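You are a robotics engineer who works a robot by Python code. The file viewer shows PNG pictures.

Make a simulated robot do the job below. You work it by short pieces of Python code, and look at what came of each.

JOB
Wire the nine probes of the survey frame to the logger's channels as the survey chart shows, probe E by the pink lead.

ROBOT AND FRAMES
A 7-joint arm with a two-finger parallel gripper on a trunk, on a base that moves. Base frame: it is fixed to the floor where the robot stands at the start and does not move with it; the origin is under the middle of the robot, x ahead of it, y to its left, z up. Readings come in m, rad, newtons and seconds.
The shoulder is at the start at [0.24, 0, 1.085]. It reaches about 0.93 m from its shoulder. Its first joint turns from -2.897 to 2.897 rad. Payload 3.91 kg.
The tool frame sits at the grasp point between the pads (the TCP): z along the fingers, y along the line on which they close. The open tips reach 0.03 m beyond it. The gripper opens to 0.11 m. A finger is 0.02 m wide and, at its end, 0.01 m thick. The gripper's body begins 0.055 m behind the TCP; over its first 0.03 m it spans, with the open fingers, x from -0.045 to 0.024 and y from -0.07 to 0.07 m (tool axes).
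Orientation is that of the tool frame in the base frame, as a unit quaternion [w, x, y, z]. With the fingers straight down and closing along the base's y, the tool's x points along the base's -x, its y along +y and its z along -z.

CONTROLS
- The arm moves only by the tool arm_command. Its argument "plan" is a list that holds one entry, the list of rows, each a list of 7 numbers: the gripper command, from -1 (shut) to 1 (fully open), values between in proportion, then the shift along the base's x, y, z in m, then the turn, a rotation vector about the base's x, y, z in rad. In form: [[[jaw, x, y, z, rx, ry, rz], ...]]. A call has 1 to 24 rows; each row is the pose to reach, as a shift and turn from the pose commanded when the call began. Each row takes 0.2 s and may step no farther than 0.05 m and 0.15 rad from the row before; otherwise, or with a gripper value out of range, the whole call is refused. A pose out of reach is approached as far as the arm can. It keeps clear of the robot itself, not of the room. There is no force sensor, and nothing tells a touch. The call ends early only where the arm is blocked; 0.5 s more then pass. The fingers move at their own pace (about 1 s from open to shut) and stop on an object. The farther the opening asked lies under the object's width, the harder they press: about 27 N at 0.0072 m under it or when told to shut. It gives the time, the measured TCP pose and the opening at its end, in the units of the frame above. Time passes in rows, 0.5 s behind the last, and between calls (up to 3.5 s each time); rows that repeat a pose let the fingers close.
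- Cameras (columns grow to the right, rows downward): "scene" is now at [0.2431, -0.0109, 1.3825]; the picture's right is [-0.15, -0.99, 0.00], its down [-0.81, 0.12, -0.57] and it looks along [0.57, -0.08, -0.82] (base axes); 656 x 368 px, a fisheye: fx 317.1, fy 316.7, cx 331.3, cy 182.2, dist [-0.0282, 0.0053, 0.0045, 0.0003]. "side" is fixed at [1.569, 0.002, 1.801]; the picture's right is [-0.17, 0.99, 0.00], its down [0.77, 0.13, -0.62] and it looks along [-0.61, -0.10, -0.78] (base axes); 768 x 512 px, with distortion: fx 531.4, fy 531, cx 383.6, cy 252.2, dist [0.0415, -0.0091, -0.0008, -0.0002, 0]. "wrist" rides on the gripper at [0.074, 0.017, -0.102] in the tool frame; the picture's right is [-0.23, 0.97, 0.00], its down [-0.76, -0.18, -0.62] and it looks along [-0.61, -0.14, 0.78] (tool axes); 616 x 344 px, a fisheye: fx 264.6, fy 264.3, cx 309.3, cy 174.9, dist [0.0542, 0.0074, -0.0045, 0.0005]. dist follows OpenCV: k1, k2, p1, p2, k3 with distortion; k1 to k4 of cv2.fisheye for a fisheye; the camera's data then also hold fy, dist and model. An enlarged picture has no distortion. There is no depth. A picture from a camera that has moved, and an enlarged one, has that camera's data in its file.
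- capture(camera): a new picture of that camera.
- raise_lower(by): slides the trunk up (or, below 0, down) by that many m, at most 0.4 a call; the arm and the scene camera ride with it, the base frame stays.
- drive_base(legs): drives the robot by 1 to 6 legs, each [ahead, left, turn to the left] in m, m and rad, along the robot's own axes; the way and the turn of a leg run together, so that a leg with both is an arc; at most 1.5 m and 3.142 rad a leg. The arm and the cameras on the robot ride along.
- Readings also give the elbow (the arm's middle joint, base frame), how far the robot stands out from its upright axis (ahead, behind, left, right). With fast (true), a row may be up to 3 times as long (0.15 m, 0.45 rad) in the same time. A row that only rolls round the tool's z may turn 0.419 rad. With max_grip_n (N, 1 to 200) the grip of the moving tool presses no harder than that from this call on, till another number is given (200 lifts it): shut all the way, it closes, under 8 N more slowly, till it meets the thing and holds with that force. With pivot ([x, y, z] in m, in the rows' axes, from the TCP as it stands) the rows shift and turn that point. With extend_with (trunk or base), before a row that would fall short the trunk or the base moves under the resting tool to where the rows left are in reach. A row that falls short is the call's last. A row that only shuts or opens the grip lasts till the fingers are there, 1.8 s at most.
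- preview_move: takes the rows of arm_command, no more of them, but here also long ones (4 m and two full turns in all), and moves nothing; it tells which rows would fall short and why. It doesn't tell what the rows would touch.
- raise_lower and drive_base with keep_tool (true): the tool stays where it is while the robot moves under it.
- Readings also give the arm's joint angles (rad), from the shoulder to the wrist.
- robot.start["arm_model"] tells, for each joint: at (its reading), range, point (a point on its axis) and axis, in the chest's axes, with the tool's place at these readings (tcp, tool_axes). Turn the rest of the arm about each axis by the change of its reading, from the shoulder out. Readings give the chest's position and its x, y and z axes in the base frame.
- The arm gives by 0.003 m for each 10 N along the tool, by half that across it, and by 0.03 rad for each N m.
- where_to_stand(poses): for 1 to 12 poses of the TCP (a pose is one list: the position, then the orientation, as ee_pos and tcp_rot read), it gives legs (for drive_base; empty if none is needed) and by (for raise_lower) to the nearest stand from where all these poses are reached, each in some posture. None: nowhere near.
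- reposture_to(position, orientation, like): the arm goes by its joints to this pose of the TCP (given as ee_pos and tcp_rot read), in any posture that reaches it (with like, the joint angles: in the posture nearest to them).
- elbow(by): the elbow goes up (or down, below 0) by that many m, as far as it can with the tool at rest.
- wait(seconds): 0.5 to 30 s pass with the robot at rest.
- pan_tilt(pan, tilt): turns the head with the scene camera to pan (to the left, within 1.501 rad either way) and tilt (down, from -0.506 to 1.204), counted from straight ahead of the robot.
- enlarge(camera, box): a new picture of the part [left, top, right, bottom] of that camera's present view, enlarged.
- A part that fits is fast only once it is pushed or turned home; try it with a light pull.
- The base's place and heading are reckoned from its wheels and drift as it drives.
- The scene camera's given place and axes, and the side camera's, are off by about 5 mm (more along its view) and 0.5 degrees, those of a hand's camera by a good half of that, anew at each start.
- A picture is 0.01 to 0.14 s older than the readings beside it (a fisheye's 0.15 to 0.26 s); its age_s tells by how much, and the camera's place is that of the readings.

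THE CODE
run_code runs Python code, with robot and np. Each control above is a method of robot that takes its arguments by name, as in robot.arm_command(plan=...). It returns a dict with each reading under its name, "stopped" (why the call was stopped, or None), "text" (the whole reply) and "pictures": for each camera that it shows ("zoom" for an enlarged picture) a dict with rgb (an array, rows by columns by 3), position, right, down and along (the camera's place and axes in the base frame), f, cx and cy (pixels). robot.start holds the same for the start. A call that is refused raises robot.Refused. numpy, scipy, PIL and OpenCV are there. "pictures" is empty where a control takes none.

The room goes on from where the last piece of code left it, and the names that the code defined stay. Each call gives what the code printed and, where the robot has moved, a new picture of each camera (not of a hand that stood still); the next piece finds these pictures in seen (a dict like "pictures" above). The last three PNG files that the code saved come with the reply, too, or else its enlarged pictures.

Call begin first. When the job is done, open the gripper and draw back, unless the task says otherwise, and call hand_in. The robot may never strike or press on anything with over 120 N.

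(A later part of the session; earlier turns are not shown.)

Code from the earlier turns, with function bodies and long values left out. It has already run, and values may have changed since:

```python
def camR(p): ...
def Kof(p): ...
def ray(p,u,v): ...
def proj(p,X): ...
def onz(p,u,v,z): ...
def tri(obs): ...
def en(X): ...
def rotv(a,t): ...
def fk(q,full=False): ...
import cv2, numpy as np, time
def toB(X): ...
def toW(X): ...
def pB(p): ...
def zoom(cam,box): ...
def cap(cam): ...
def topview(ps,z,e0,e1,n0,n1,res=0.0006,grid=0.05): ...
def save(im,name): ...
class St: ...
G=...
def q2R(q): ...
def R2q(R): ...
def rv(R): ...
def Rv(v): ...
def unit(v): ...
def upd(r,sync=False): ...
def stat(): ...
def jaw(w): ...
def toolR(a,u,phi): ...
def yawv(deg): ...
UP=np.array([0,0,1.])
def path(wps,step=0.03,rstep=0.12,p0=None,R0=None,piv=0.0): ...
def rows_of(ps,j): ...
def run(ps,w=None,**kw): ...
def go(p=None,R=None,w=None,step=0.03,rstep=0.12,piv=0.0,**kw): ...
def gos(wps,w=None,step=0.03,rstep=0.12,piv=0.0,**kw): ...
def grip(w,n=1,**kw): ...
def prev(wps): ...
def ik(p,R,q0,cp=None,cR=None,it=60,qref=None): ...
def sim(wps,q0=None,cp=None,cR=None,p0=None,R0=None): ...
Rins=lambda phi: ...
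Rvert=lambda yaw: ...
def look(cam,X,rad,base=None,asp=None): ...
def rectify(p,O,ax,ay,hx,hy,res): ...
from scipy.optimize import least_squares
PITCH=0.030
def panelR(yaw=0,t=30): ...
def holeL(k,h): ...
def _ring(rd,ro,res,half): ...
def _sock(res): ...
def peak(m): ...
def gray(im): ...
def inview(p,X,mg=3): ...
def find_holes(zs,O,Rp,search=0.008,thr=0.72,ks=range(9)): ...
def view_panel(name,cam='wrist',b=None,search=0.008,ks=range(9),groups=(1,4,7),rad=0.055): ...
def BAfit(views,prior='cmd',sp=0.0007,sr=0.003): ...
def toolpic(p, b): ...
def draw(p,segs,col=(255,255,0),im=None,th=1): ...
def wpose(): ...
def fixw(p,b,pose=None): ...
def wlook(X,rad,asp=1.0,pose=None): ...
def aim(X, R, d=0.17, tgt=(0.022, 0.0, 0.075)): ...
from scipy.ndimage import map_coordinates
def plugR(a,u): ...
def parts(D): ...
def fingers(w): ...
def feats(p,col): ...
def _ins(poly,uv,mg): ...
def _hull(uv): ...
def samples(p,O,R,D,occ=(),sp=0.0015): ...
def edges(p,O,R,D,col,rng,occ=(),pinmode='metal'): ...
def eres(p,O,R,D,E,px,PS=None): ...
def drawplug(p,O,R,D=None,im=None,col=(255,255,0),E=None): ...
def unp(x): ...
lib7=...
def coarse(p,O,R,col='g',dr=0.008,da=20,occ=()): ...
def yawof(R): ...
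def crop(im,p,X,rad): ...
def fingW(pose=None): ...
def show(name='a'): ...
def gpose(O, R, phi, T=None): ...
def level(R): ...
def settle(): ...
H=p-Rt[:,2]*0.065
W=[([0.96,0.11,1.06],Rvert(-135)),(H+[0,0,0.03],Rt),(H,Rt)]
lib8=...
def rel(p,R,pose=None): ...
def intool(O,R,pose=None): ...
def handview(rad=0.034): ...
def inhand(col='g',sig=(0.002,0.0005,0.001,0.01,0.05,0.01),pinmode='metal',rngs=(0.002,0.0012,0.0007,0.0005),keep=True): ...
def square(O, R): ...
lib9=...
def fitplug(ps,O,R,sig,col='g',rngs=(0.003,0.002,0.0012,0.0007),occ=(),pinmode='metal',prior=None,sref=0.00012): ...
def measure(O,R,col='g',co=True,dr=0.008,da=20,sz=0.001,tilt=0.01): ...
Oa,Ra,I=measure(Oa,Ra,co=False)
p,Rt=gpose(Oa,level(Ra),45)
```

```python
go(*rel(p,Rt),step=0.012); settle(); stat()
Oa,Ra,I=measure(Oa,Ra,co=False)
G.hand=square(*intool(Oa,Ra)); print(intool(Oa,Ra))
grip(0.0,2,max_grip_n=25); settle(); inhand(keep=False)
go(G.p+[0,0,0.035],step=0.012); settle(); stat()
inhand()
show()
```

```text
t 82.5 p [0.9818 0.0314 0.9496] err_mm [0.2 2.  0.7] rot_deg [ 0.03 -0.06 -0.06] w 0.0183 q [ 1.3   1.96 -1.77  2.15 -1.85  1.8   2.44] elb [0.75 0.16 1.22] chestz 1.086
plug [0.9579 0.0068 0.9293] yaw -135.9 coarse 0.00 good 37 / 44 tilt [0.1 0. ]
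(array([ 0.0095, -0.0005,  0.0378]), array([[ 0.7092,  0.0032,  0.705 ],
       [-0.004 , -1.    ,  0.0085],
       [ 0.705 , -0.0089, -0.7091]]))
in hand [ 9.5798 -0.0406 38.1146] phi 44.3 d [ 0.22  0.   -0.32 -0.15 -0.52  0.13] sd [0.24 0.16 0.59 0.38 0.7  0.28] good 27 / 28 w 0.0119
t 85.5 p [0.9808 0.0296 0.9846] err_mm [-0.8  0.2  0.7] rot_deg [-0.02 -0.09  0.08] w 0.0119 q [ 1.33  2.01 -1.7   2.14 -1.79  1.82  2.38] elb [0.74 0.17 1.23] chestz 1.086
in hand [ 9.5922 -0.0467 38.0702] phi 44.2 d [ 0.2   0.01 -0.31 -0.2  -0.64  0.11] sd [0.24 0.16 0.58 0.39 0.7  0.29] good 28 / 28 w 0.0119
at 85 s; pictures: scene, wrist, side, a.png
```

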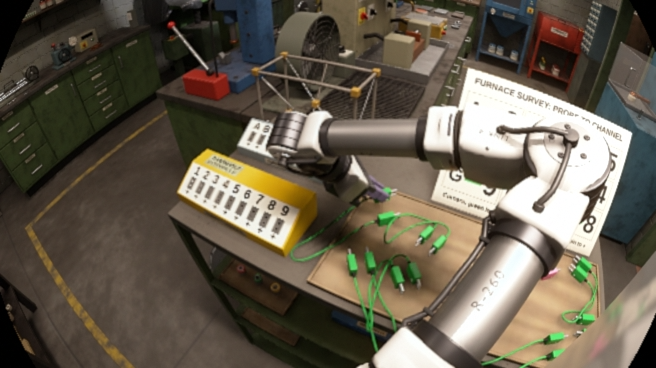

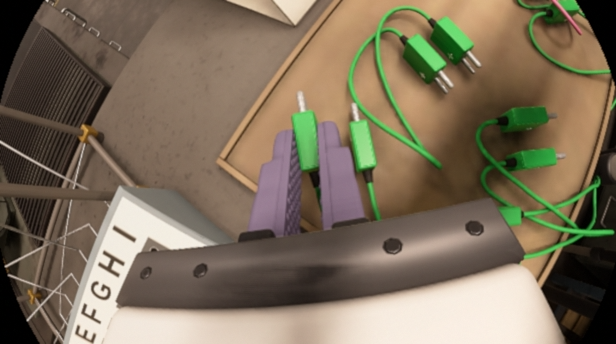

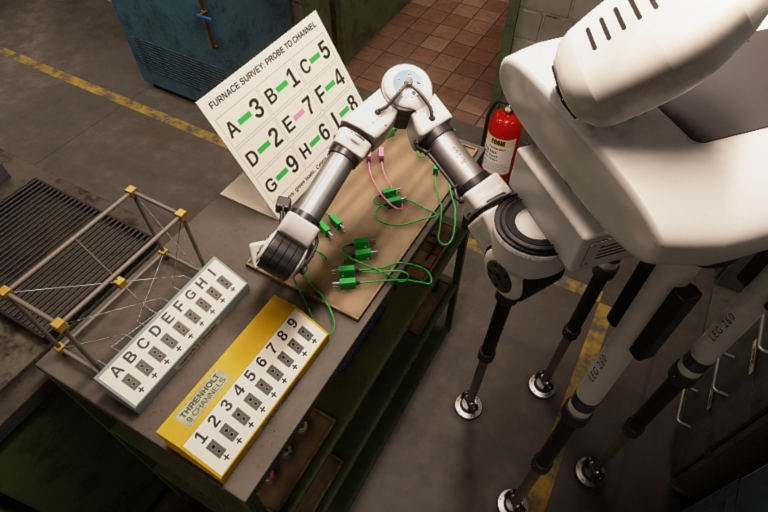

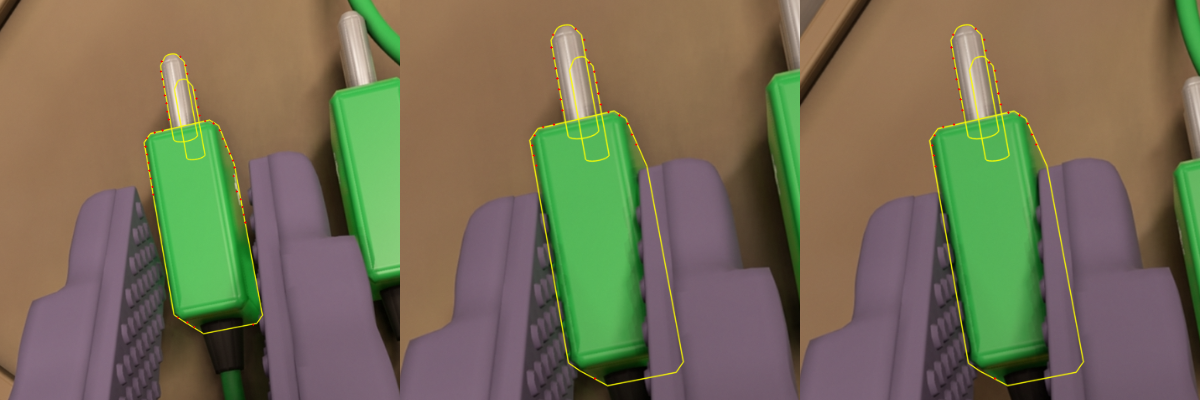

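```python
lib10 = r'''
def sockpose(name,k,d):
    O,Rp=G.pan[name]; return O+Rp@[(k-4)*PITCH,0,d], plugR(-Rp[:,2],Rp[:,1])
def toolfor(O,R,hand=None):
    Oh,Rh=hand if hand is not None else G.hand; Rt=R@Rh.T; return O-Rt@Oh,Rt
def pnp(name,k,spread=(-1.5,1.5),rad=0.042,search=0.005,verbose=False):
    O,Rp=G.pan[name]; b=cap('wrist'); pose=wpose(); bf=fixw(b,b,pose); zs=[]; H,W=b['rgb'].shape[:2]
    for dk in spread:
        X=O+Rp@[(np.clip(k+dk,0.5,7.5)-4)*PITCH,0,0]; u,v=proj(bf,X)[0]; h=b['f']*rad/np.linalg.norm(X-bf['position'])
        if -h/2<u<W+h/2 and -h/2<v<H: zs.append(fixw(zoom('wrist',[max(0,u-h),max(0,v-h*.7),min(W,u+h),min(H,v+h*.7)]),b,pose))
    hs=find_holes(zs,O,Rp,search,thr=0.78); G.zs=zs; tp,tR=pose
    if len(hs)<3: print('pnp: only',len(hs),'holes'); return None
    D=np.array([tR.T@d for _,_,d,_ in hs]); XS=np.array([O+Rp@holeL(kk,h) for kk,h,_,_ in hs]); piv=np.array([0,0,0.03])
    def P(x):
        R=tR@Rv(x[3:]); return tp+tR@(piv+x[:3])-R@piv,R
    def rs(x):
        p,R=P(x); Y=(XS-p)@R-G.het; return Y-D*(Y*D).sum(1,keepdims=True)
    sig=np.array([.002,.002,.002,.003,.003,.012]); x=np.zeros(6); h=np.array([1e-5]*3+[1e-4]*3)
    for sc in (0.002,0.001,0.0004,0.0002,0.00012,0.00012):
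        r=rs(x); J=np.stack([(rs(x+np.eye(6)[i]*h[i])-r).ravel()/h[i] for i in range(6)],1)
        w=np.repeat(1/(1+(np.linalg.norm(r,axis=1)/sc/2)**2),3)/min(sc,0.0003)**2*(1 if sc<0.002 else 30); Hs=(J.T*w)@J+np.diag(1/sig**2); x=x-np.linalg.solve(Hs,(J.T*w)@r.ravel()+x/sig**2)
    e_=np.linalg.norm(rs(x),axis=1); G.pn=dict(n=len(hs),rms=float(np.sqrt(np.median(e_**2))),sd=np.sqrt(np.diag(np.linalg.inv(Hs))),x=x,hs=[(a,b_) for a,b_,_,_ in hs])
    if verbose: print(G.pn,e_*1e3)
    return P(x)
def offs(name,k,pose):
    # pin tips' middle against the socket, in the panel's axes (along row, up slope, out), mm; and the turn in degrees
    tp,tR=pose; Oh,Rh=G.hand; O,Rp=G.pan[name]; tip=tp+tR@(Oh+Rh@[G.dim[3],0,0]); S,Rs=sockpose(name,k,0)
    return Rp.T@(tip-S)*1e3, np.degrees(Rp.T@rv(tR@Rh@Rs.T))
def report(name,k,pose,pic=True):
    o,a=offs(name,k,pose); print('tip',o.round(2),'ang',a.round(1),'holes',G.pn['n'],'rms %.2f'%(G.pn['rms']*1e3),'sd',(G.pn['sd'][:3]*1e3).round(2))
    if pic:
        tp,tR=pose; Oh,Rh=G.hand; p=wlook(tp+tR@(Oh+Rh@[0.004,0,0]),0.03,pose=pose); im=drawplug(p,tp+tR@Oh,tR@Rh); O,Rp=G.pan[name]
        th=np.linspace(0,2*np.pi,25)
        for h,r in((0,.0029),(1,.0024)):
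            c=O+(holeL(k,h)+np.stack([r*np.cos(th),r*np.sin(th),0*th],1))@Rp.T; cv2.polylines(im,[np.round(proj(p,c)*16).astype(np.int32)],True,(0,255,255),1,cv2.LINE_AA,4)
        G.ims.append(crop(im,p,tp+tR@(Oh+Rh@[0.004,0,0]),0.026))
    return o,a
'''
exec(lib10)
k=7
p,Rt=toolfor(*sockpose('L',k,0.030))
W=[(G.p+[0,0,0.05],None),(np.array([1.08,0.13,1.06]),Rv(0.6*rv(Rt@G.R.T))@G.R),(p+[0,0.005,0.03],Rt),(p,Rt)]
sim(W)
gos(W,step=0.025,rstep=0.1); settle(); stat()
pose=pnp('L',k,verbose=True); report('L',k,pose)
inhand(keep=False)
show()
save(look('scene',sockpose('L',k,0.02)[0],0.05,asp=1),'b')
save(zoom('side',[230,200,420,360]),'c')
```

```text
[0.982 0.029 1.034] q [ 1.37  2.06 -1.58  2.11 -1.72  1.86  2.31] err 0.0 elb [0.74 0.18 1.26] wr [1.09 0.13 1.18]
[1.08 0.13 1.06] q [ 1.3   1.94 -1.3   2.04 -1.22  1.78  1.94] err 0.0 elb [0.75 0.16 1.22] wr [1.11 0.15 1.26]
[1.14  0.189 1.049] q [ 1.16  1.75 -1.26  1.95 -1.01  1.74  1.75] err 0.0 elb [0.79 0.13 1.16] wr [1.14 0.13 1.25]
[1.14  0.184 1.019] q [ 1.17  1.71 -1.32  1.97 -1.06  1.71  1.73] err 0.0 elb [0.78 0.13 1.15] wr [1.14 0.13 1.22]
t 89.9 p [1.138  0.1849 1.0197] err_mm [-1.7  1.2  0.7] rot_deg [ 0.28 -0.18 -0.01] w 0.0119 q [ 1.18  1.74 -1.33  1.97 -1.04  1.68  1.72] elb [0.78 0.13 1.15] chestz 1.087
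{'n': 8, 'rms': 2.1175435031706767e-05, 'sd': array([0.0001, 0.0001, 0.0003, 0.0027, 0.0028, 0.0014]), 'x': array([-0.0018, -0.0002,  0.0002,  0.0003, -0.0003,  0.0005]), 'hs': [(5, 0), (5, 1), (6, 0), (6, 1), (7, 0), (7, 1), (8, 0), (8, 1)]} [0.0203 0.013  0.0294 0.041  0.033  0.022  0.0064 0.0197]
tip [ 0.56 -1.86 17.01] ang [-0.2  0.1 -0.1] holes 8 rms 0.02 sd [0.11 0.09 0.26]
in hand [ 9.7975  0.1867 37.706 ] phi 43.3 d [-0.1  -0.12  0.16  0.12 -0.87 -0.41] sd [0.25 0.16 0.62 0.44 0.99 0.37] good 12 / 29 w 0.0119
at 90 s; pictures: scene, wrist, side, a.png, b.png, c.png
```

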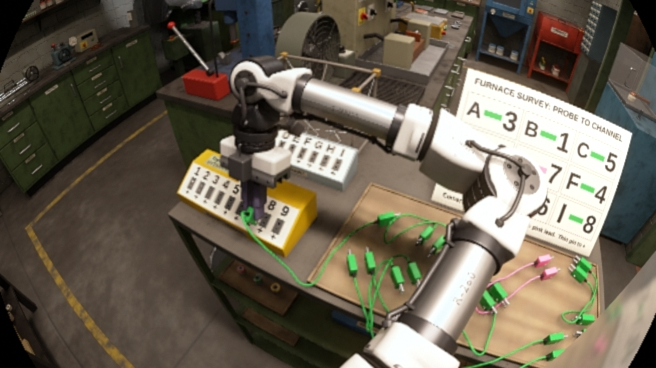

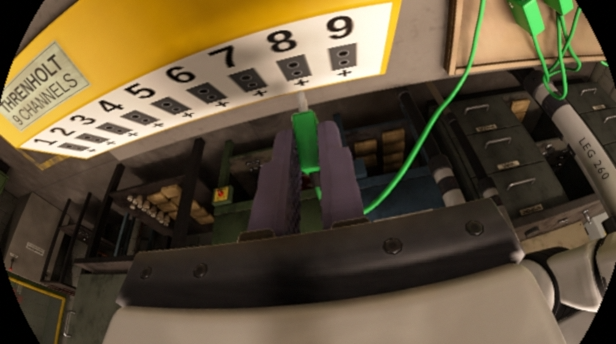

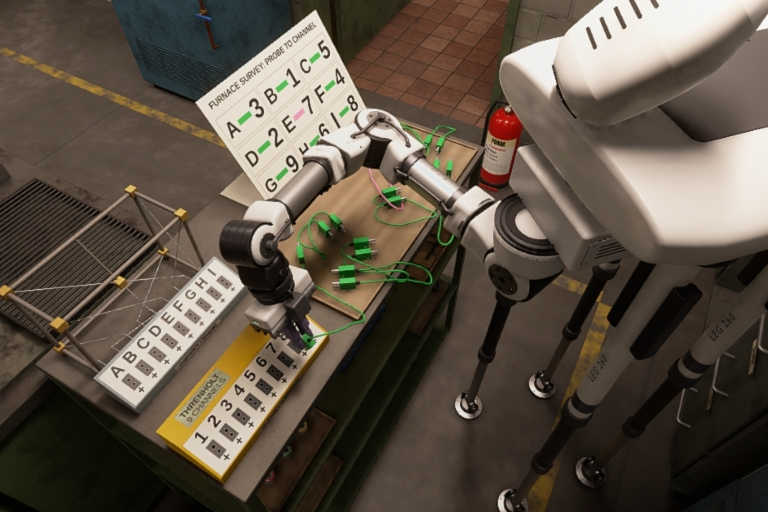

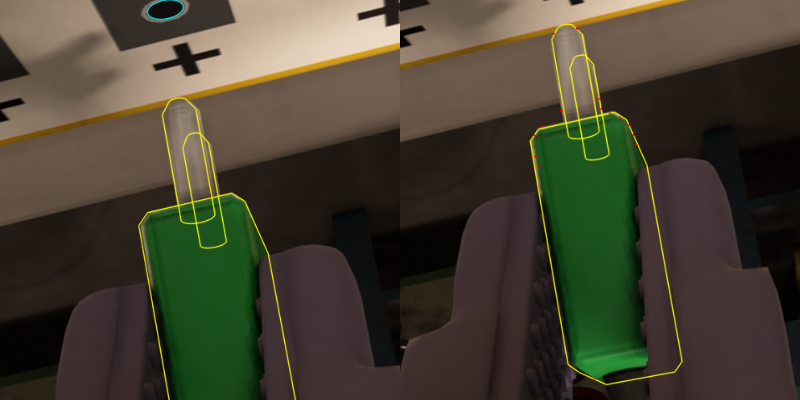

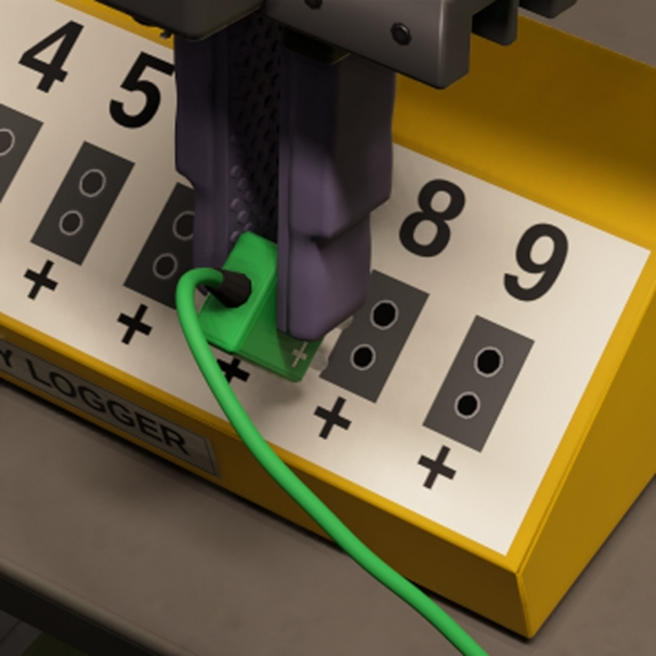

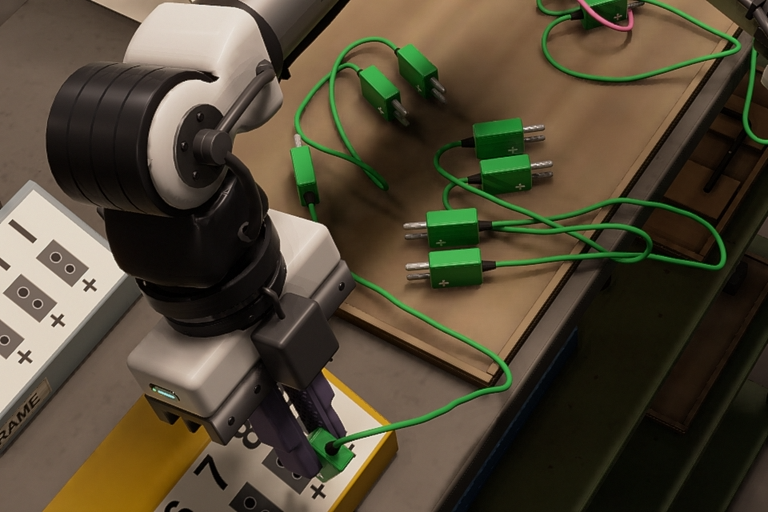

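```python
lib11 = r'''
def servo(name,k,tipd,pose=None,tol=0.25,n=4,pic=True,bias=(0,0),**kw):
    for i in range(n):
        if pose is None: pose=pnp(name,k,**kw)
        if pose is None: raise RuntimeError('no holes')
        O,R=sockpose(name,k,G.dim[3]+tipd); O=O+G.pan[name][1]@[bias[0]*1e-3,bias[1]*1e-3,0]
        p,Rt=rel(*toolfor(O,R),pose)
        if np.linalg.norm(rv(Rt@G.R.T))<0.012:
            # too small a turn to be worth it: shift only
            tip=G.hand[0]+G.hand[1]@[G.dim[3],0,0]; p=G.p+(O+R@[G.dim[3],0,0])-(pose[0]+pose[1]@tip); Rt=G.R
        go(p,Rt,step=0.01); settle()
        pose=pnp(name,k,**kw)
        if pose is None: raise RuntimeError('no holes')
        o,a=report(name,k,pose,False)
        if np.hypot(o[0]-bias[0],o[1]-bias[1])<tol and abs(o[2]-tipd*1e3)<1: break
    if pic: report(name,k,pose)
    return pose
def sceneview(name,k,pose=None,d=0.01,rad=0.03):
    # head camera's picture, registered on the panel's holes
    O,Rp=G.pan[name]; X=sockpose(name,k,d)[0]; p=look('scene',X,0.06,asp=1)
    hs=find_holes([p],O,Rp,0.012,thr=0.7)
    if len(hs)>=2:
        e_=[]
        for kk,h,dd,_ in hs:
            Y=O+Rp@holeL(kk,h)-p['position']; e_.append(Y-dd*(Y@dd))
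        e_=np.array(e_); p['position']=p['position']+np.median(e_,0); print('scene reg',len(hs),np.median(e_,0)*1e3,e_.std(0)*1e3)
    im=p['rgb'].copy(); s=3; im=cv2.resize(im,None,fx=s,fy=s,interpolation=cv2.INTER_CUBIC); q=dict(p,rgb=im,f=p['f']*s,cx=p['cx']*s+1,cy=p['cy']*s+1)
    if pose is not None: tp,tR=pose; im=drawplug(q,tp+tR@G.hand[0],tR@G.hand[1])
    u,v=proj(q,X)[0]; h=int(q['f']*rad/np.linalg.norm(X-q['position'])); u=int(u); v=int(v)
    return cv2.resize(im[max(0,v-h):v+h,max(0,u-h):u+h],(600,600),interpolation=cv2.INTER_AREA)
'''
exec(lib11)
pose=servo('L',k,0.0025,pose)
show(); save(sceneview('L',k,pose),'b')
```

```text
tip [-0.52  1.79  3.6 ] ang [-0.1  0.  -0.1] holes 6 rms 0.03 sd [0.12 0.09 0.24]
tip [ 0.14 -0.56  1.93] ang [-0.2  0.  -0.1] holes 7 rms 0.02 sd [0.11 0.08 0.24]
tip [ 0.13 -0.47  1.97] ang [-0.1 -0.  -0.1] holes 7 rms 0.01 sd [0.11 0.08 0.24]
tip [-0.36  0.18  1.41] ang [-0.1  0.1 -0.1] holes 7 rms 0.03 sd [0.11 0.08 0.24]
tip [-0.36  0.18  1.41] ang [-0.1  0.1 -0.1] holes 7 rms 0.03 sd [0.11 0.08 0.24]
scene reg 7 [-0.6977  0.6648 -0.9194] [0.1086 0.0803 0.1086]
at 94 s; pictures: scene, wrist, side, a.png, b.png
```

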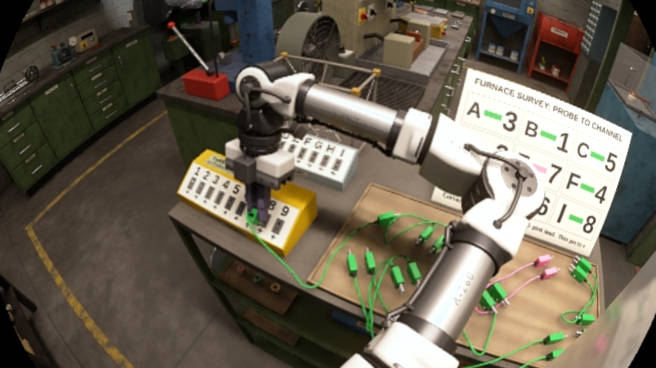

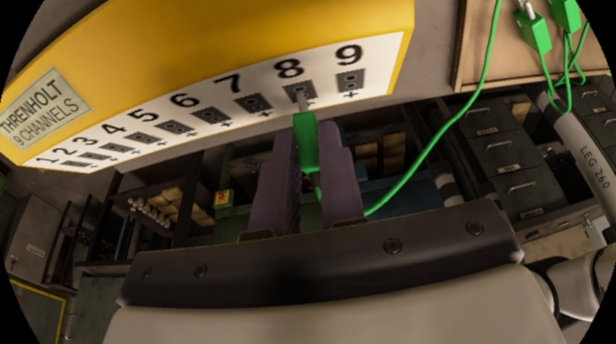

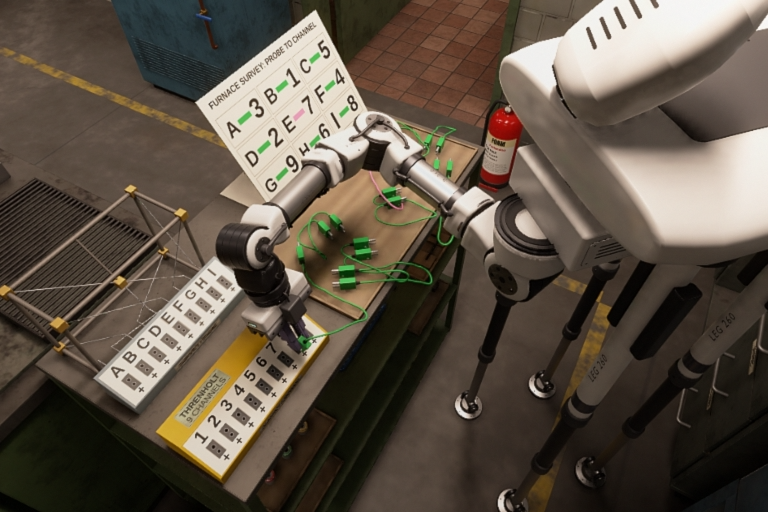

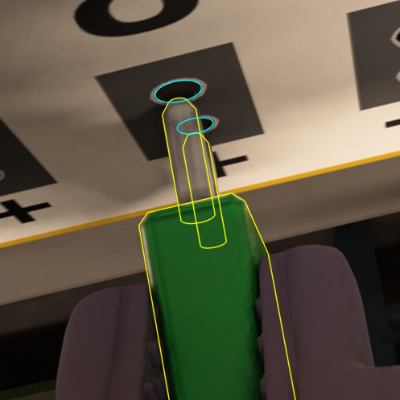

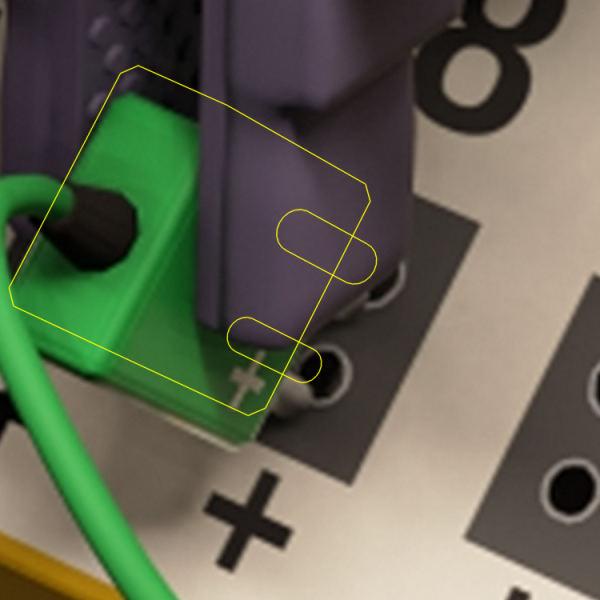

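```python
go(G.p+G.pan['L'][1][:,2]*0.004); settle()
pose=pnp('L',k,verbose=True); report('L',k,pose,False); print(pose[0],wpose()[0],G.p,G.mp)
def regview(cam,name,k,d=0.015,rad=0.06,s=3,search=0.012):
    O,Rp=G.pan[name]; X=sockpose(name,k,d)[0]; p=look(cam,X,rad,asp=1)
    hs=find_holes([p],O,Rp,search,thr=0.65)
    e_=[]
    for kk,h,dd,_ in hs:
        Y=O+Rp@holeL(kk,h)-p['position']; e_.append(Y-dd*(Y@dd))
    if len(hs): e_=np.array(e_); p['position']=p['position']+np.median(e_,0); print(cam,'reg',[(a,b) for a,b,_,_ in hs],np.median(e_,0)*1e3,e_.std(0)*1e3)
    im=cv2.resize(p['rgb'],None,fx=s,fy=s,interpolation=cv2.INTER_CUBIC)
    return dict(p,rgb=im,f=p['f']*s,cx=(p['cx']+.5)*s-.5,cy=(p['cy']+.5)*s-.5)
def cropbig(im,q,X,rad,n=700):
    u,v=proj(q,X)[0]; h=q['f']*rad/np.linalg.norm(X-q['position']); s=n/2/h
    return cv2.warpAffine(im,np.array([[s,0,n/2-u*s],[0,s,n/2-v*s]]),(n,n))
tp,tR=pose; ims=[]
for cam in ('scene','side'):
    q=regview(cam,'L',k,search=0.02 if cam=='side' else 0.012)
    im=drawplug(q,tp+tR@G.hand[0],tR@G.hand[1]); segs=[]
    for sg in(-1,1):
        c=[tp+tR@np.array(x) for x in ([0.01,sg*0.006,-0.03],[0.01,sg*0.006,0.03],[-0.01,sg*0.006,0.03],[-0.01,sg*0.006,-0.03])]; segs+=list(zip(c[:-1],c[1:]))
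    ims.append(cropbig(draw(q,segs,(0,255,255),im),q,tp+tR@[0,0,0.03],0.04))
save(np.hstack(ims),'a')
```

```text
{'n': 8, 'rms': 1.7596954139256135e-05, 'sd': array([0.0001, 0.0001, 0.0002, 0.0026, 0.0028, 0.0015]), 'x': array([-0.0009,  0.0001,  0.0002,  0.0001, -0.0005,  0.0012]), 'hs': [(5, 0), (5, 1), (6, 0), (6, 1), (7, 0), (7, 1), (8, 0), (8, 1)]} [0.0196 0.0089 0.0115 0.0221 0.0312 0.0469 0.0153 0.0126]
tip [-0.22  0.15  6.19] ang [-0.1  0.  -0.1] holes 8 rms 0.02 sd [0.11 0.08 0.24]
[1.1398 0.1789 1.0113] [1.1398 0.1781 1.0113] [1.1399 0.1774 1.0104] [1.1397 0.1787 1.0121]
scene reg [(4, 0), (4, 1), (5, 0), (5, 1), (7, 0), (7, 1), (8, 0), (8, 1)] [-0.6173  0.7102 -0.8601] [0.1096 0.0578 0.1109]
side reg [(6, 0), (6, 1)] [-8.5806 -3.1882  4.3489] [0.0034 0.0096 0.0354]
at 95 s; pictures: scene, wrist, side, a.png
```

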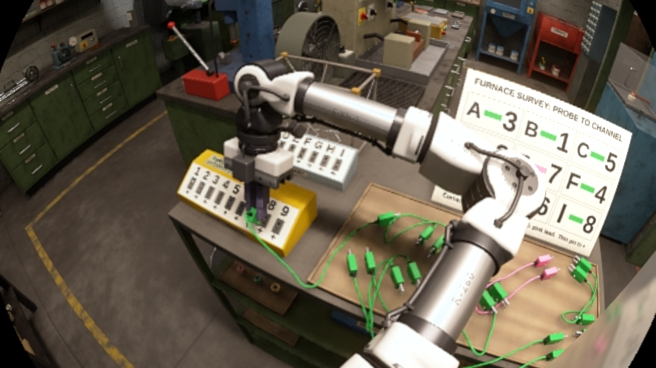

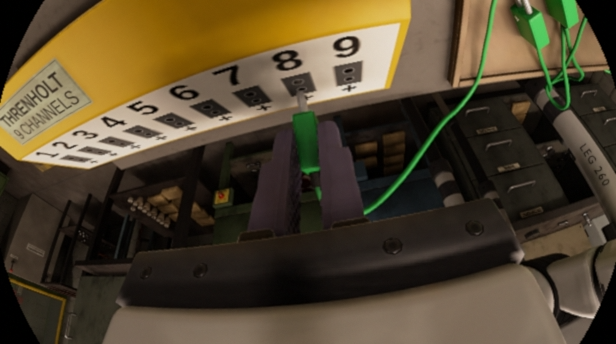

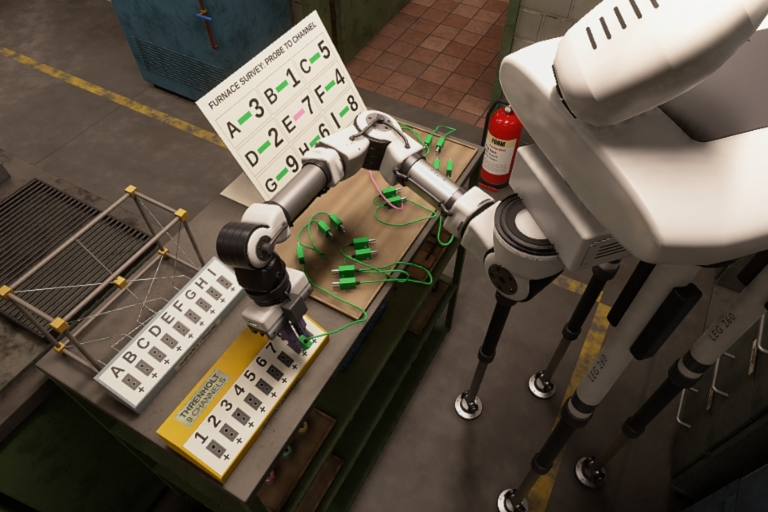

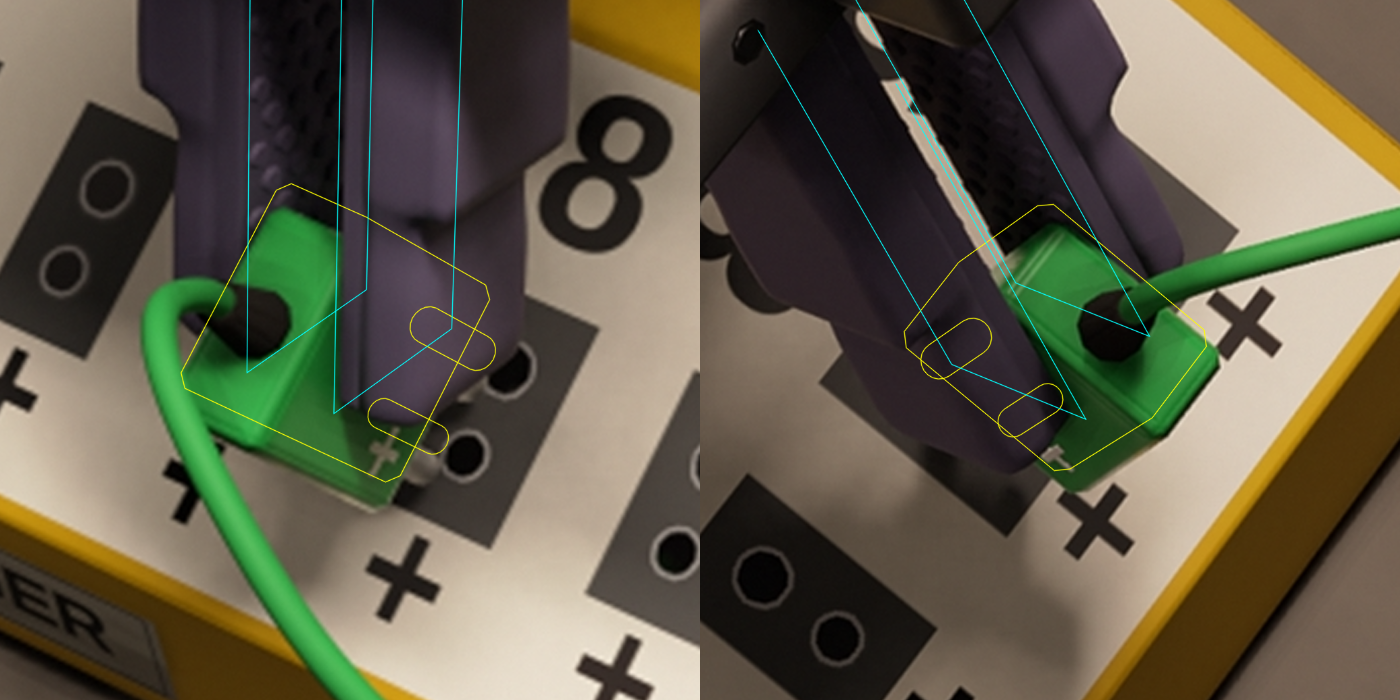

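```python
def totool(p,pose):
    tp,tR=pose; q=dict(p); q['position']=tR.T@(p['position']-tp); q['right'],q['down'],q['along']=(tR.T@camR(p)).T; return q
qs=totool(regview('scene','L',k,s=2),pose); qd=totool(regview('side','L',k,s=2,search=0.02),pose); qw=handview()
Oh,Rh=G.hand; los=unit(Oh-G.het)
D0=G.dim.copy()
for sc in (1.0,1.01,1.02,1.03):
    G.dim=D0*sc
    O1,R1,I=fitplug([qs,qd,qw],Oh+los*0.003,Rh,(0.003,0.001,0.003,0.01,0.03,0.01),occ=fingers(G.w),rngs=(0.0015,0.001,0.0007,0.0005))
    print(sc,(O1-Oh)*1e3,(O1-Oh)@los*1e3,I['x'][3:]*57.3,I['good'],I['tot'])
    if sc==1.02: save(np.hstack([cropbig(drawplug(q,O1,R1,E=E[0]),q,O1+R1@[-0.008,0,0],0.028,520) for q,E in zip([qs,qd,qw],I['E'])]),'a')
G.dim=D0
```

```text
scene reg [(4, 0), (4, 1), (5, 0), (5, 1), (7, 0), (7, 1), (8, 0), (8, 1)] [-0.6169  0.7109 -0.8605] [0.1096 0.0579 0.1109]
side reg [(6, 0), (6, 1)] [-8.5817 -3.1874  4.349 ] [0.0042 0.0099 0.0352]
1.0 [-1.2249 -0.2119  2.6954] 2.965479880301503 [ 0.926   0.3801 -0.0141] 40 81
1.01 [-1.2231 -0.1091  2.5115] 2.7880712134370023 [ 1.1335  0.4639 -0.5776] 40 83
1.02 [-1.2001 -0.1147  2.3672] 2.6492961390121335 [ 1.203   0.5413 -0.8493] 38 85
1.03 [-1.2291 -0.2431  2.2515] 2.5719794228977064 [ 0.5942  0.7293 -1.1948] 38 85
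at 95 s; pictures: a.png
```

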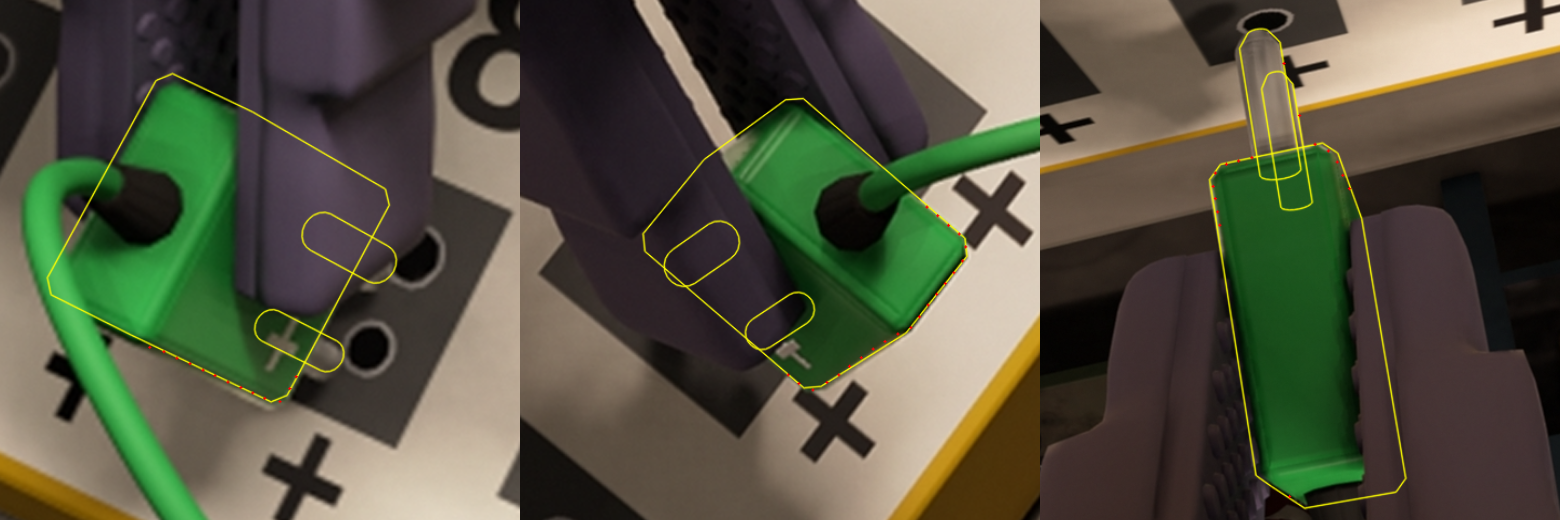

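```python
G.hand0=(Oh.copy(),Rh.copy())
tipL=Oh+Rh@[0.0148,0,0.0055]; los=unit(tipL-G.het)
G.hand=(Oh+los*0.0035,Rh); print(G.hand[0])
pose=servo('L',k,0.003,pose,n=3)
tp,tR=pose; ims=[]
q=regview('scene','L',k); X=tp+tR@G.hand[0]
ims=[cropbig(drawplug(q,X,tR@G.hand[1]),q,X,0.02,600),cropbig(q['rgb'],q,X,0.02,600)]
save(np.hstack(ims),'b'); show()
```

```text
[ 0.0084 -0.0004  0.0414]
tip [0.1  0.42 2.72] ang [-0.1  0.  -0.2] holes 6 rms 0.01 sd [0.12 0.09 0.25]
tip [-0.84  0.02  2.88] ang [-0.1  0.  -0.1] holes 6 rms 0.01 sd [0.12 0.09 0.24]
tip [0.07 0.44 2.63] ang [-0.1  0.  -0.2] holes 6 rms 0.01 sd [0.12 0.09 0.25]
tip [0.07 0.44 2.63] ang [-0.1  0.  -0.2] holes 6 rms 0.01 sd [0.12 0.09 0.25]
scene reg [(4, 0), (4, 1), (5, 0), (5, 1), (8, 0), (8, 1)] [-0.6869  0.5908 -0.8928] [0.1136 0.0627 0.1164]
at 98 s; pictures: scene, wrist, side, b.png, a.png
```

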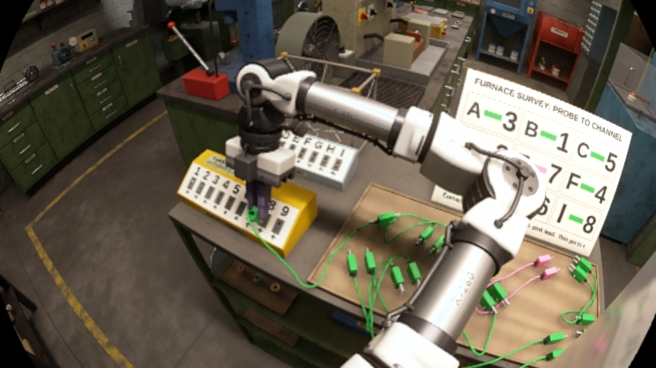

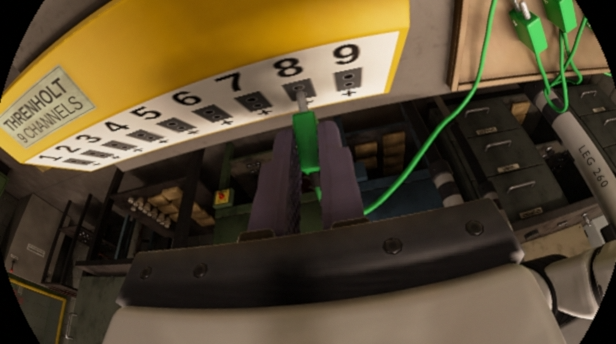

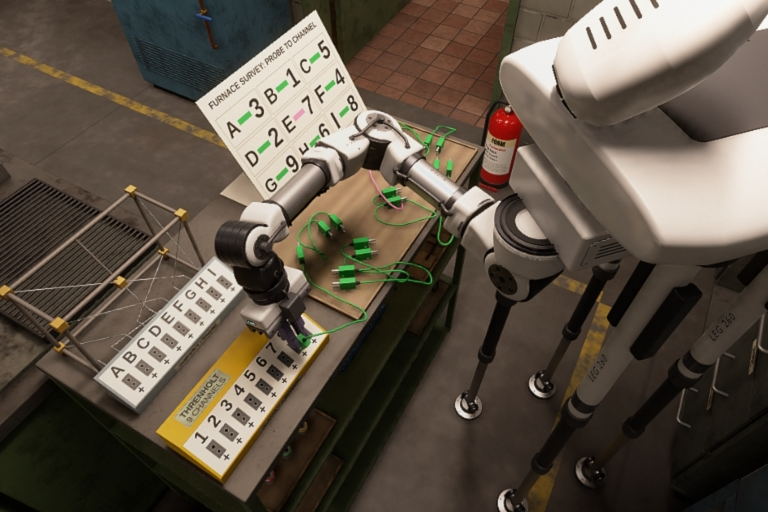

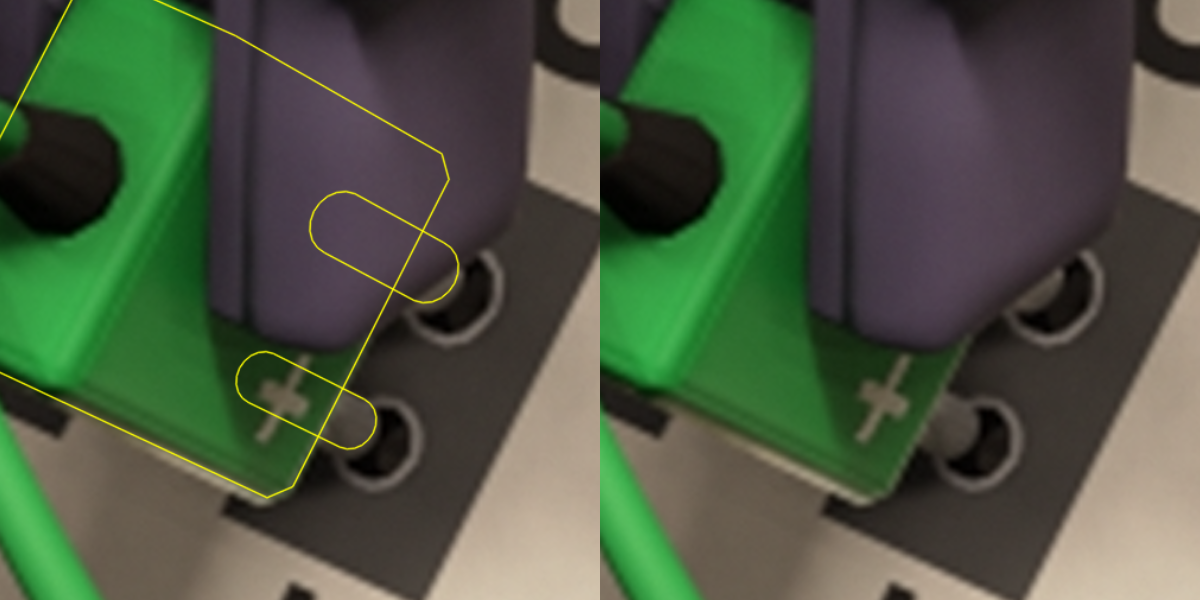

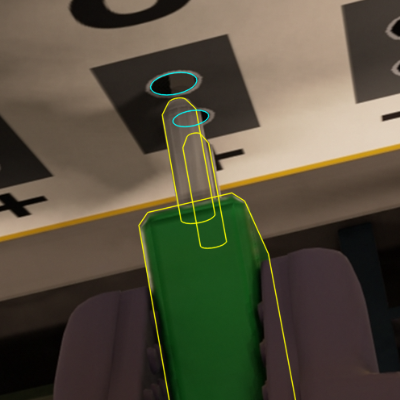

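```python
G.hand=(Oh+los*0.0043,Rh); report('L',k,pose,False)
N=G.pan['L'][1][:,2]
go(G.p-N*0.005,step=0.002); settle(); pose=pnp('L',k); report('L',k,pose); stat()
o,a=offs('L',k,pose)
if o[2]<-1.5:
    go(G.p-N*0.006,step=0.002); settle(); pose=pnp('L',k); report('L',k,pose); stat()
tp,tR=pose
q=regview('scene','L',k); X=tp+tR@G.hand[0]
ims=[cropbig(drawplug(q,X,tR@G.hand[1]),q,X,0.025,500),cropbig(q['rgb'],q,X,0.025,500)]
save(np.hstack(ims),'b'); show()
```

```text
tip [-0.02 -0.28  2.3 ] ang [-0.1  0.  -0.2] holes 6 rms 0.01 sd [0.12 0.09 0.25]
tip [-0.18 -0.26 -2.7 ] ang [-0.1  0.  -0.2] holes 6 rms 0.01 sd [0.12 0.09 0.24]
t 99.6 p [1.1389 0.1721 1.0069] err_mm [0.5 0.  0.7] rot_deg [ 0.2  -0.26 -0.08] w 0.0119 q [ 1.18  1.72 -1.36  1.95 -1.07  1.68  1.69] elb [0.78 0.13 1.15] chestz 1.087
tip [-0.24 -0.58 -7.96] ang [-0.2 -0.1 -0. ] holes 6 rms 0.02 sd [0.12 0.08 0.23]
t 101.1 p [1.1402 0.1698 1.0019] err_mm [1.8 0.7 0.9] rot_deg [ 0.3   0.08 -0.03] w 0.0119 q [ 1.18  1.71 -1.37  1.94 -1.08  1.68  1.68] elb [0.78 0.13 1.15] chestz 1.087
scene reg [(4, 0), (4, 1), (5, 0), (5, 1), (8, 0), (8, 1)] [-0.6496  0.6648 -0.9102] [0.1103 0.0589 0.112 ]
at 101 s; pictures: scene, wrist, side, b.png, a.png
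```

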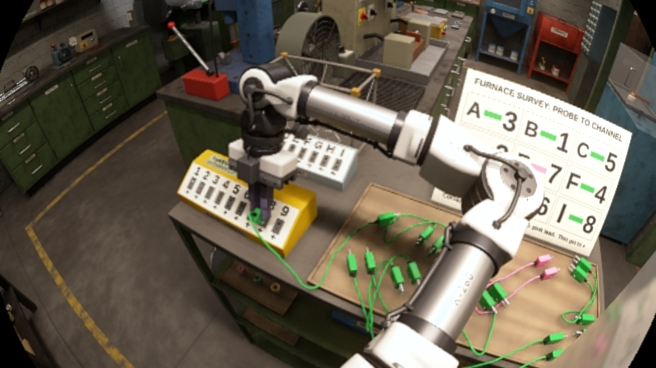

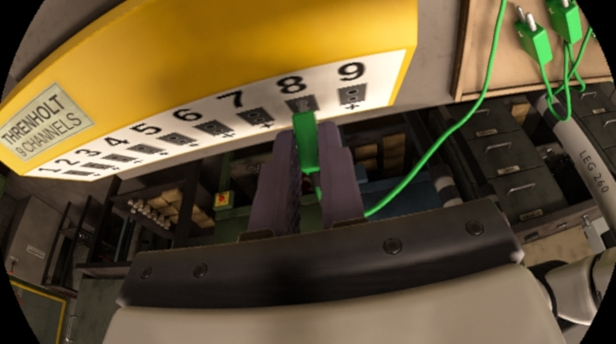

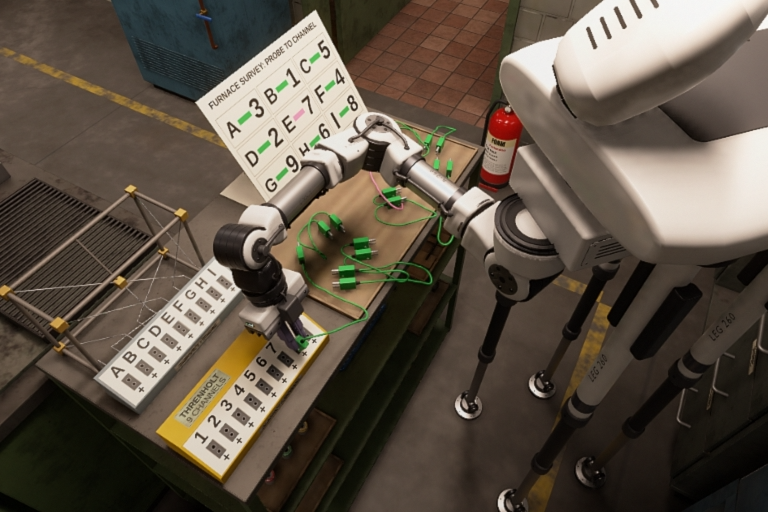

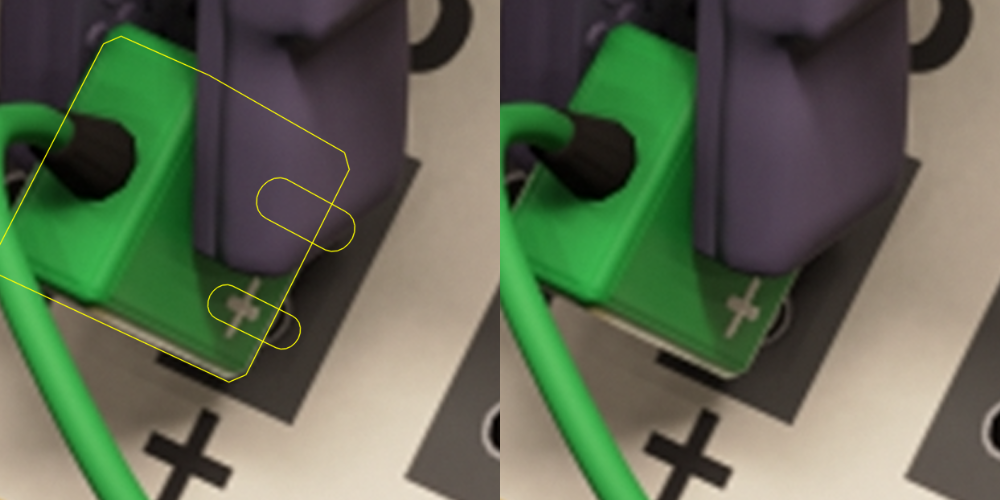

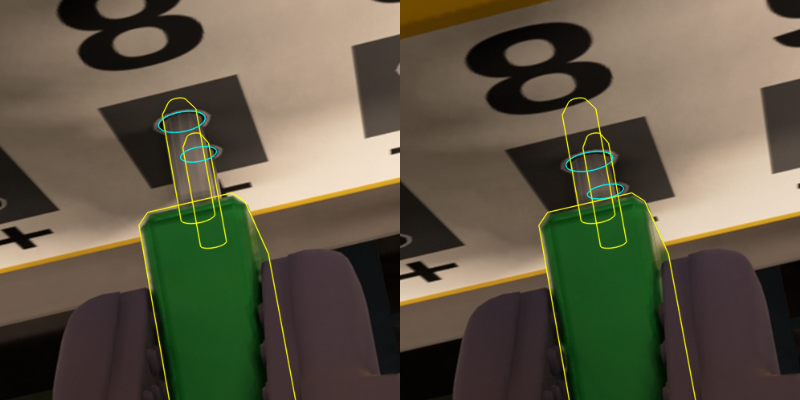

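```python
go(G.p-N*0.002,step=0.002); settle(); pose=pnp('L',k); report('L',k,pose,False)
hv_in=(handview(),pose,G.hand)
grip(0.03,2); settle()
go(G.p-G.R[:,2]*0.04,step=0.015); grip(0.10,1)
CV=[]
Xp=sockpose('L',k,0.015)[0]
for Rv_ in (G.R.copy(), Rv([0,0,np.radians(50)])@Rins(60), Rv([0,0,np.radians(90)])@Rins(60)):
    go(aim(Xp,Rv_,0.205),Rv_); settle(); stat()
    ps=pnp('L',6,spread=(-2,1)); print(G.pn['n'],G.pn['rms'],G.pn['sd'])
    CV.append(wlook(Xp,0.038,pose=ps))
save(np.hstack([c['rgb'] for c in CV]),'a')
```

```text
pnp: only 0 holes
Traceback (most recent call last):
  File "code33", line 2, in <module>
    go(G.p-N*0.002,step=0.002); settle(); pose=pnp('L',k); report('L',k,pose,False)
                                                           ~~~~~~^^^^^^^^^^^^^^^^^^
TypeError: cannot unpack non-iterable NoneType object
at 102 s; pictures: scene, wrist, side, 264_zoom.png, 265_zoom.png
```

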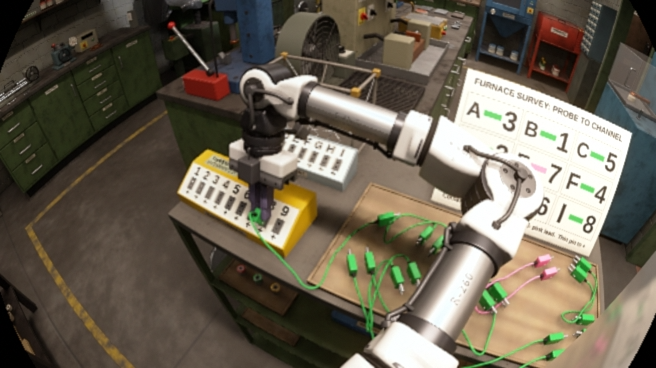

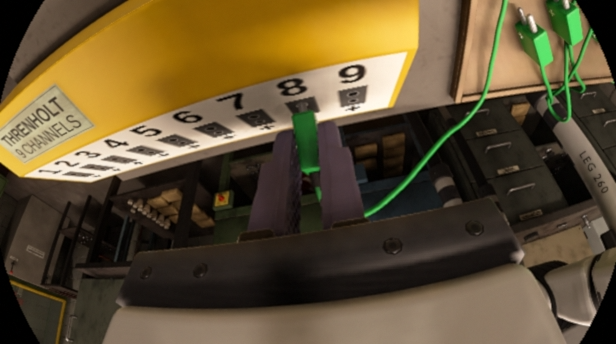

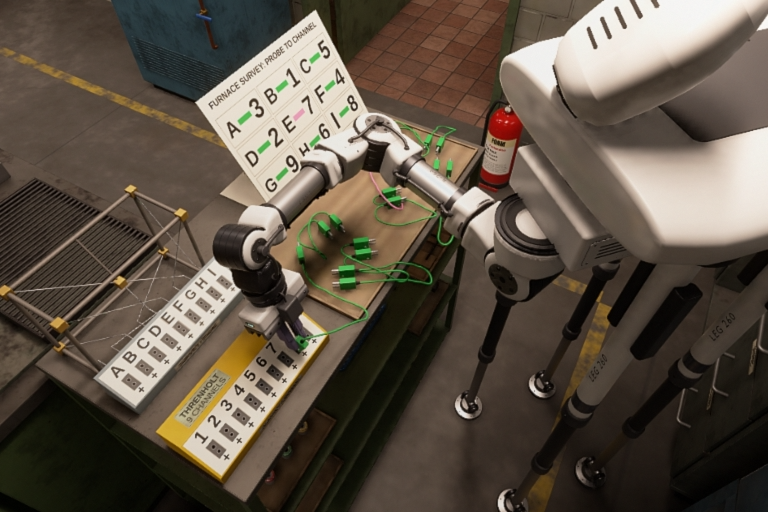

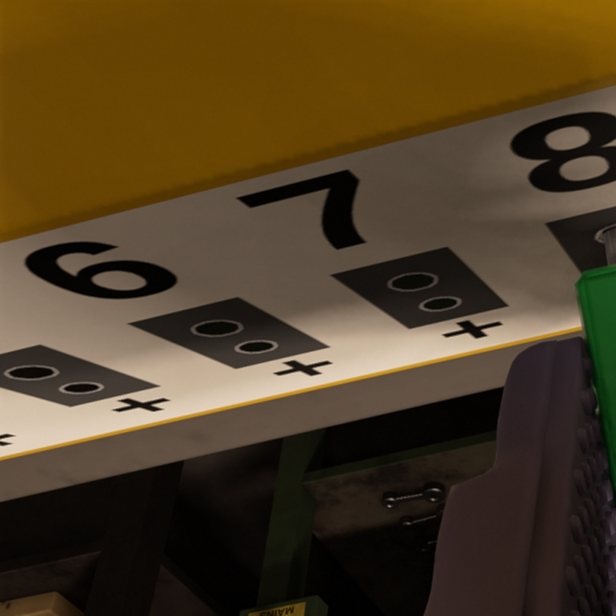

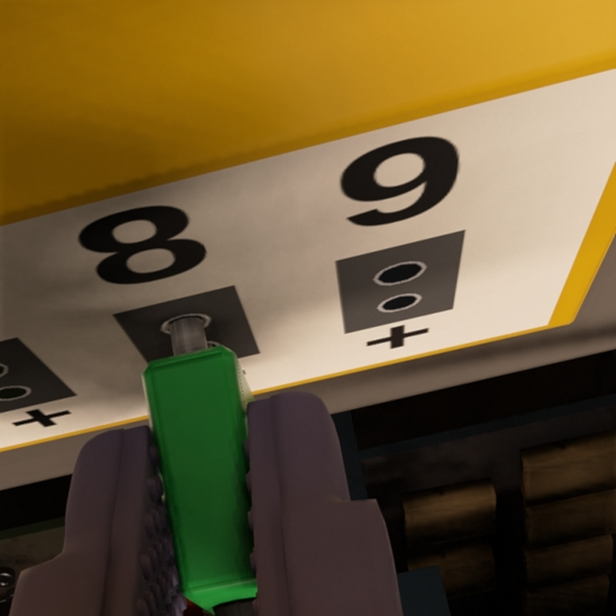

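```python
lib10=lib10.replace("search=0.005","search=0.011"); exec(lib10)
pose=pnp('L',k); report('L',k,pose,False); stat(); print(G.pn['x'])
hv_in=(handview(),pose,G.hand)
grip(0.03,2); settle()
go(G.p-G.R[:,2]*0.04,step=0.015); grip(0.10,1)
CV=[]
Xp=sockpose('L',k,0.015)[0]
for Rv_ in (G.R.copy(), Rv([0,0,np.radians(50)])@Rins(60), Rv([0,0,np.radians(90)])@Rins(60)):
    go(aim(Xp,Rv_,0.205),Rv_); settle(); stat()
    ps=pnp('L',6,spread=(-2,1)); print(G.pn['n'],G.pn['rms'],G.pn['sd'])
    CV.append(wlook(Xp,0.038,pose=ps))
save(np.hstack([c['rgb'] for c in CV]),'a')
```

```text
tip [-0.19 -0.58 -9.18] ang [-0.3 -0.1  0. ] holes 6 rms 0.01 sd [0.12 0.08 0.23]
t 102.2 p [1.1402 0.1679 1.001 ] err_mm [ 1.9 -0.2  1.7] rot_deg [0.48 0.1  0.03] w 0.0119 q [ 1.18  1.71 -1.37  1.94 -1.08  1.68  1.68] elb [0.78 0.13 1.14] chestz 1.087
[-0.0015  0.0001 -0.0005  0.0001 -0.0003  0.0005]
t 107.3 p [1.1388 0.1663 1.0626] err_mm [ 1.2 -1.1  1.2] rot_deg [-0.06 -0.24  0.02] w 0.0995 q [ 1.17  1.79 -1.28  1.88 -0.98  1.75  1.68] elb [0.78 0.13 1.18] chestz 1.087
10 3.067652306355823e-05 [0.0002 0.0002 0.0003 0.0022 0.0028 0.0009]
t 109.7 p [1.1262 0.1869 1.0613] err_mm [0.2 0.6 0.8] rot_deg [-0.02 -0.11 -0.16] w 0.0995 q [ 1.2   1.84 -1.21  2.08 -1.16  1.74  0.92] elb [0.78 0.14 1.19] chestz 1.084
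8 2.304493606734242e-05 [0.0002 0.0002 0.0002 0.0028 0.0027 0.0011]
t 111.8 p [1.1246 0.175  1.0632] err_mm [ 1.3 -0.5  2.7] rot_deg [0.09 0.13 0.3 ] w 0.0995 q [ 1.21  1.84 -1.22  2.05 -1.16  1.74  0.18] elb [0.77 0.14 1.2 ] chestz 1.084
4 8.509753504190539e-06 [0.0002 0.0002 0.0004 0.0029 0.0029 0.002 ]
at 112 s; pictures: scene, wrist, side, a.png
```

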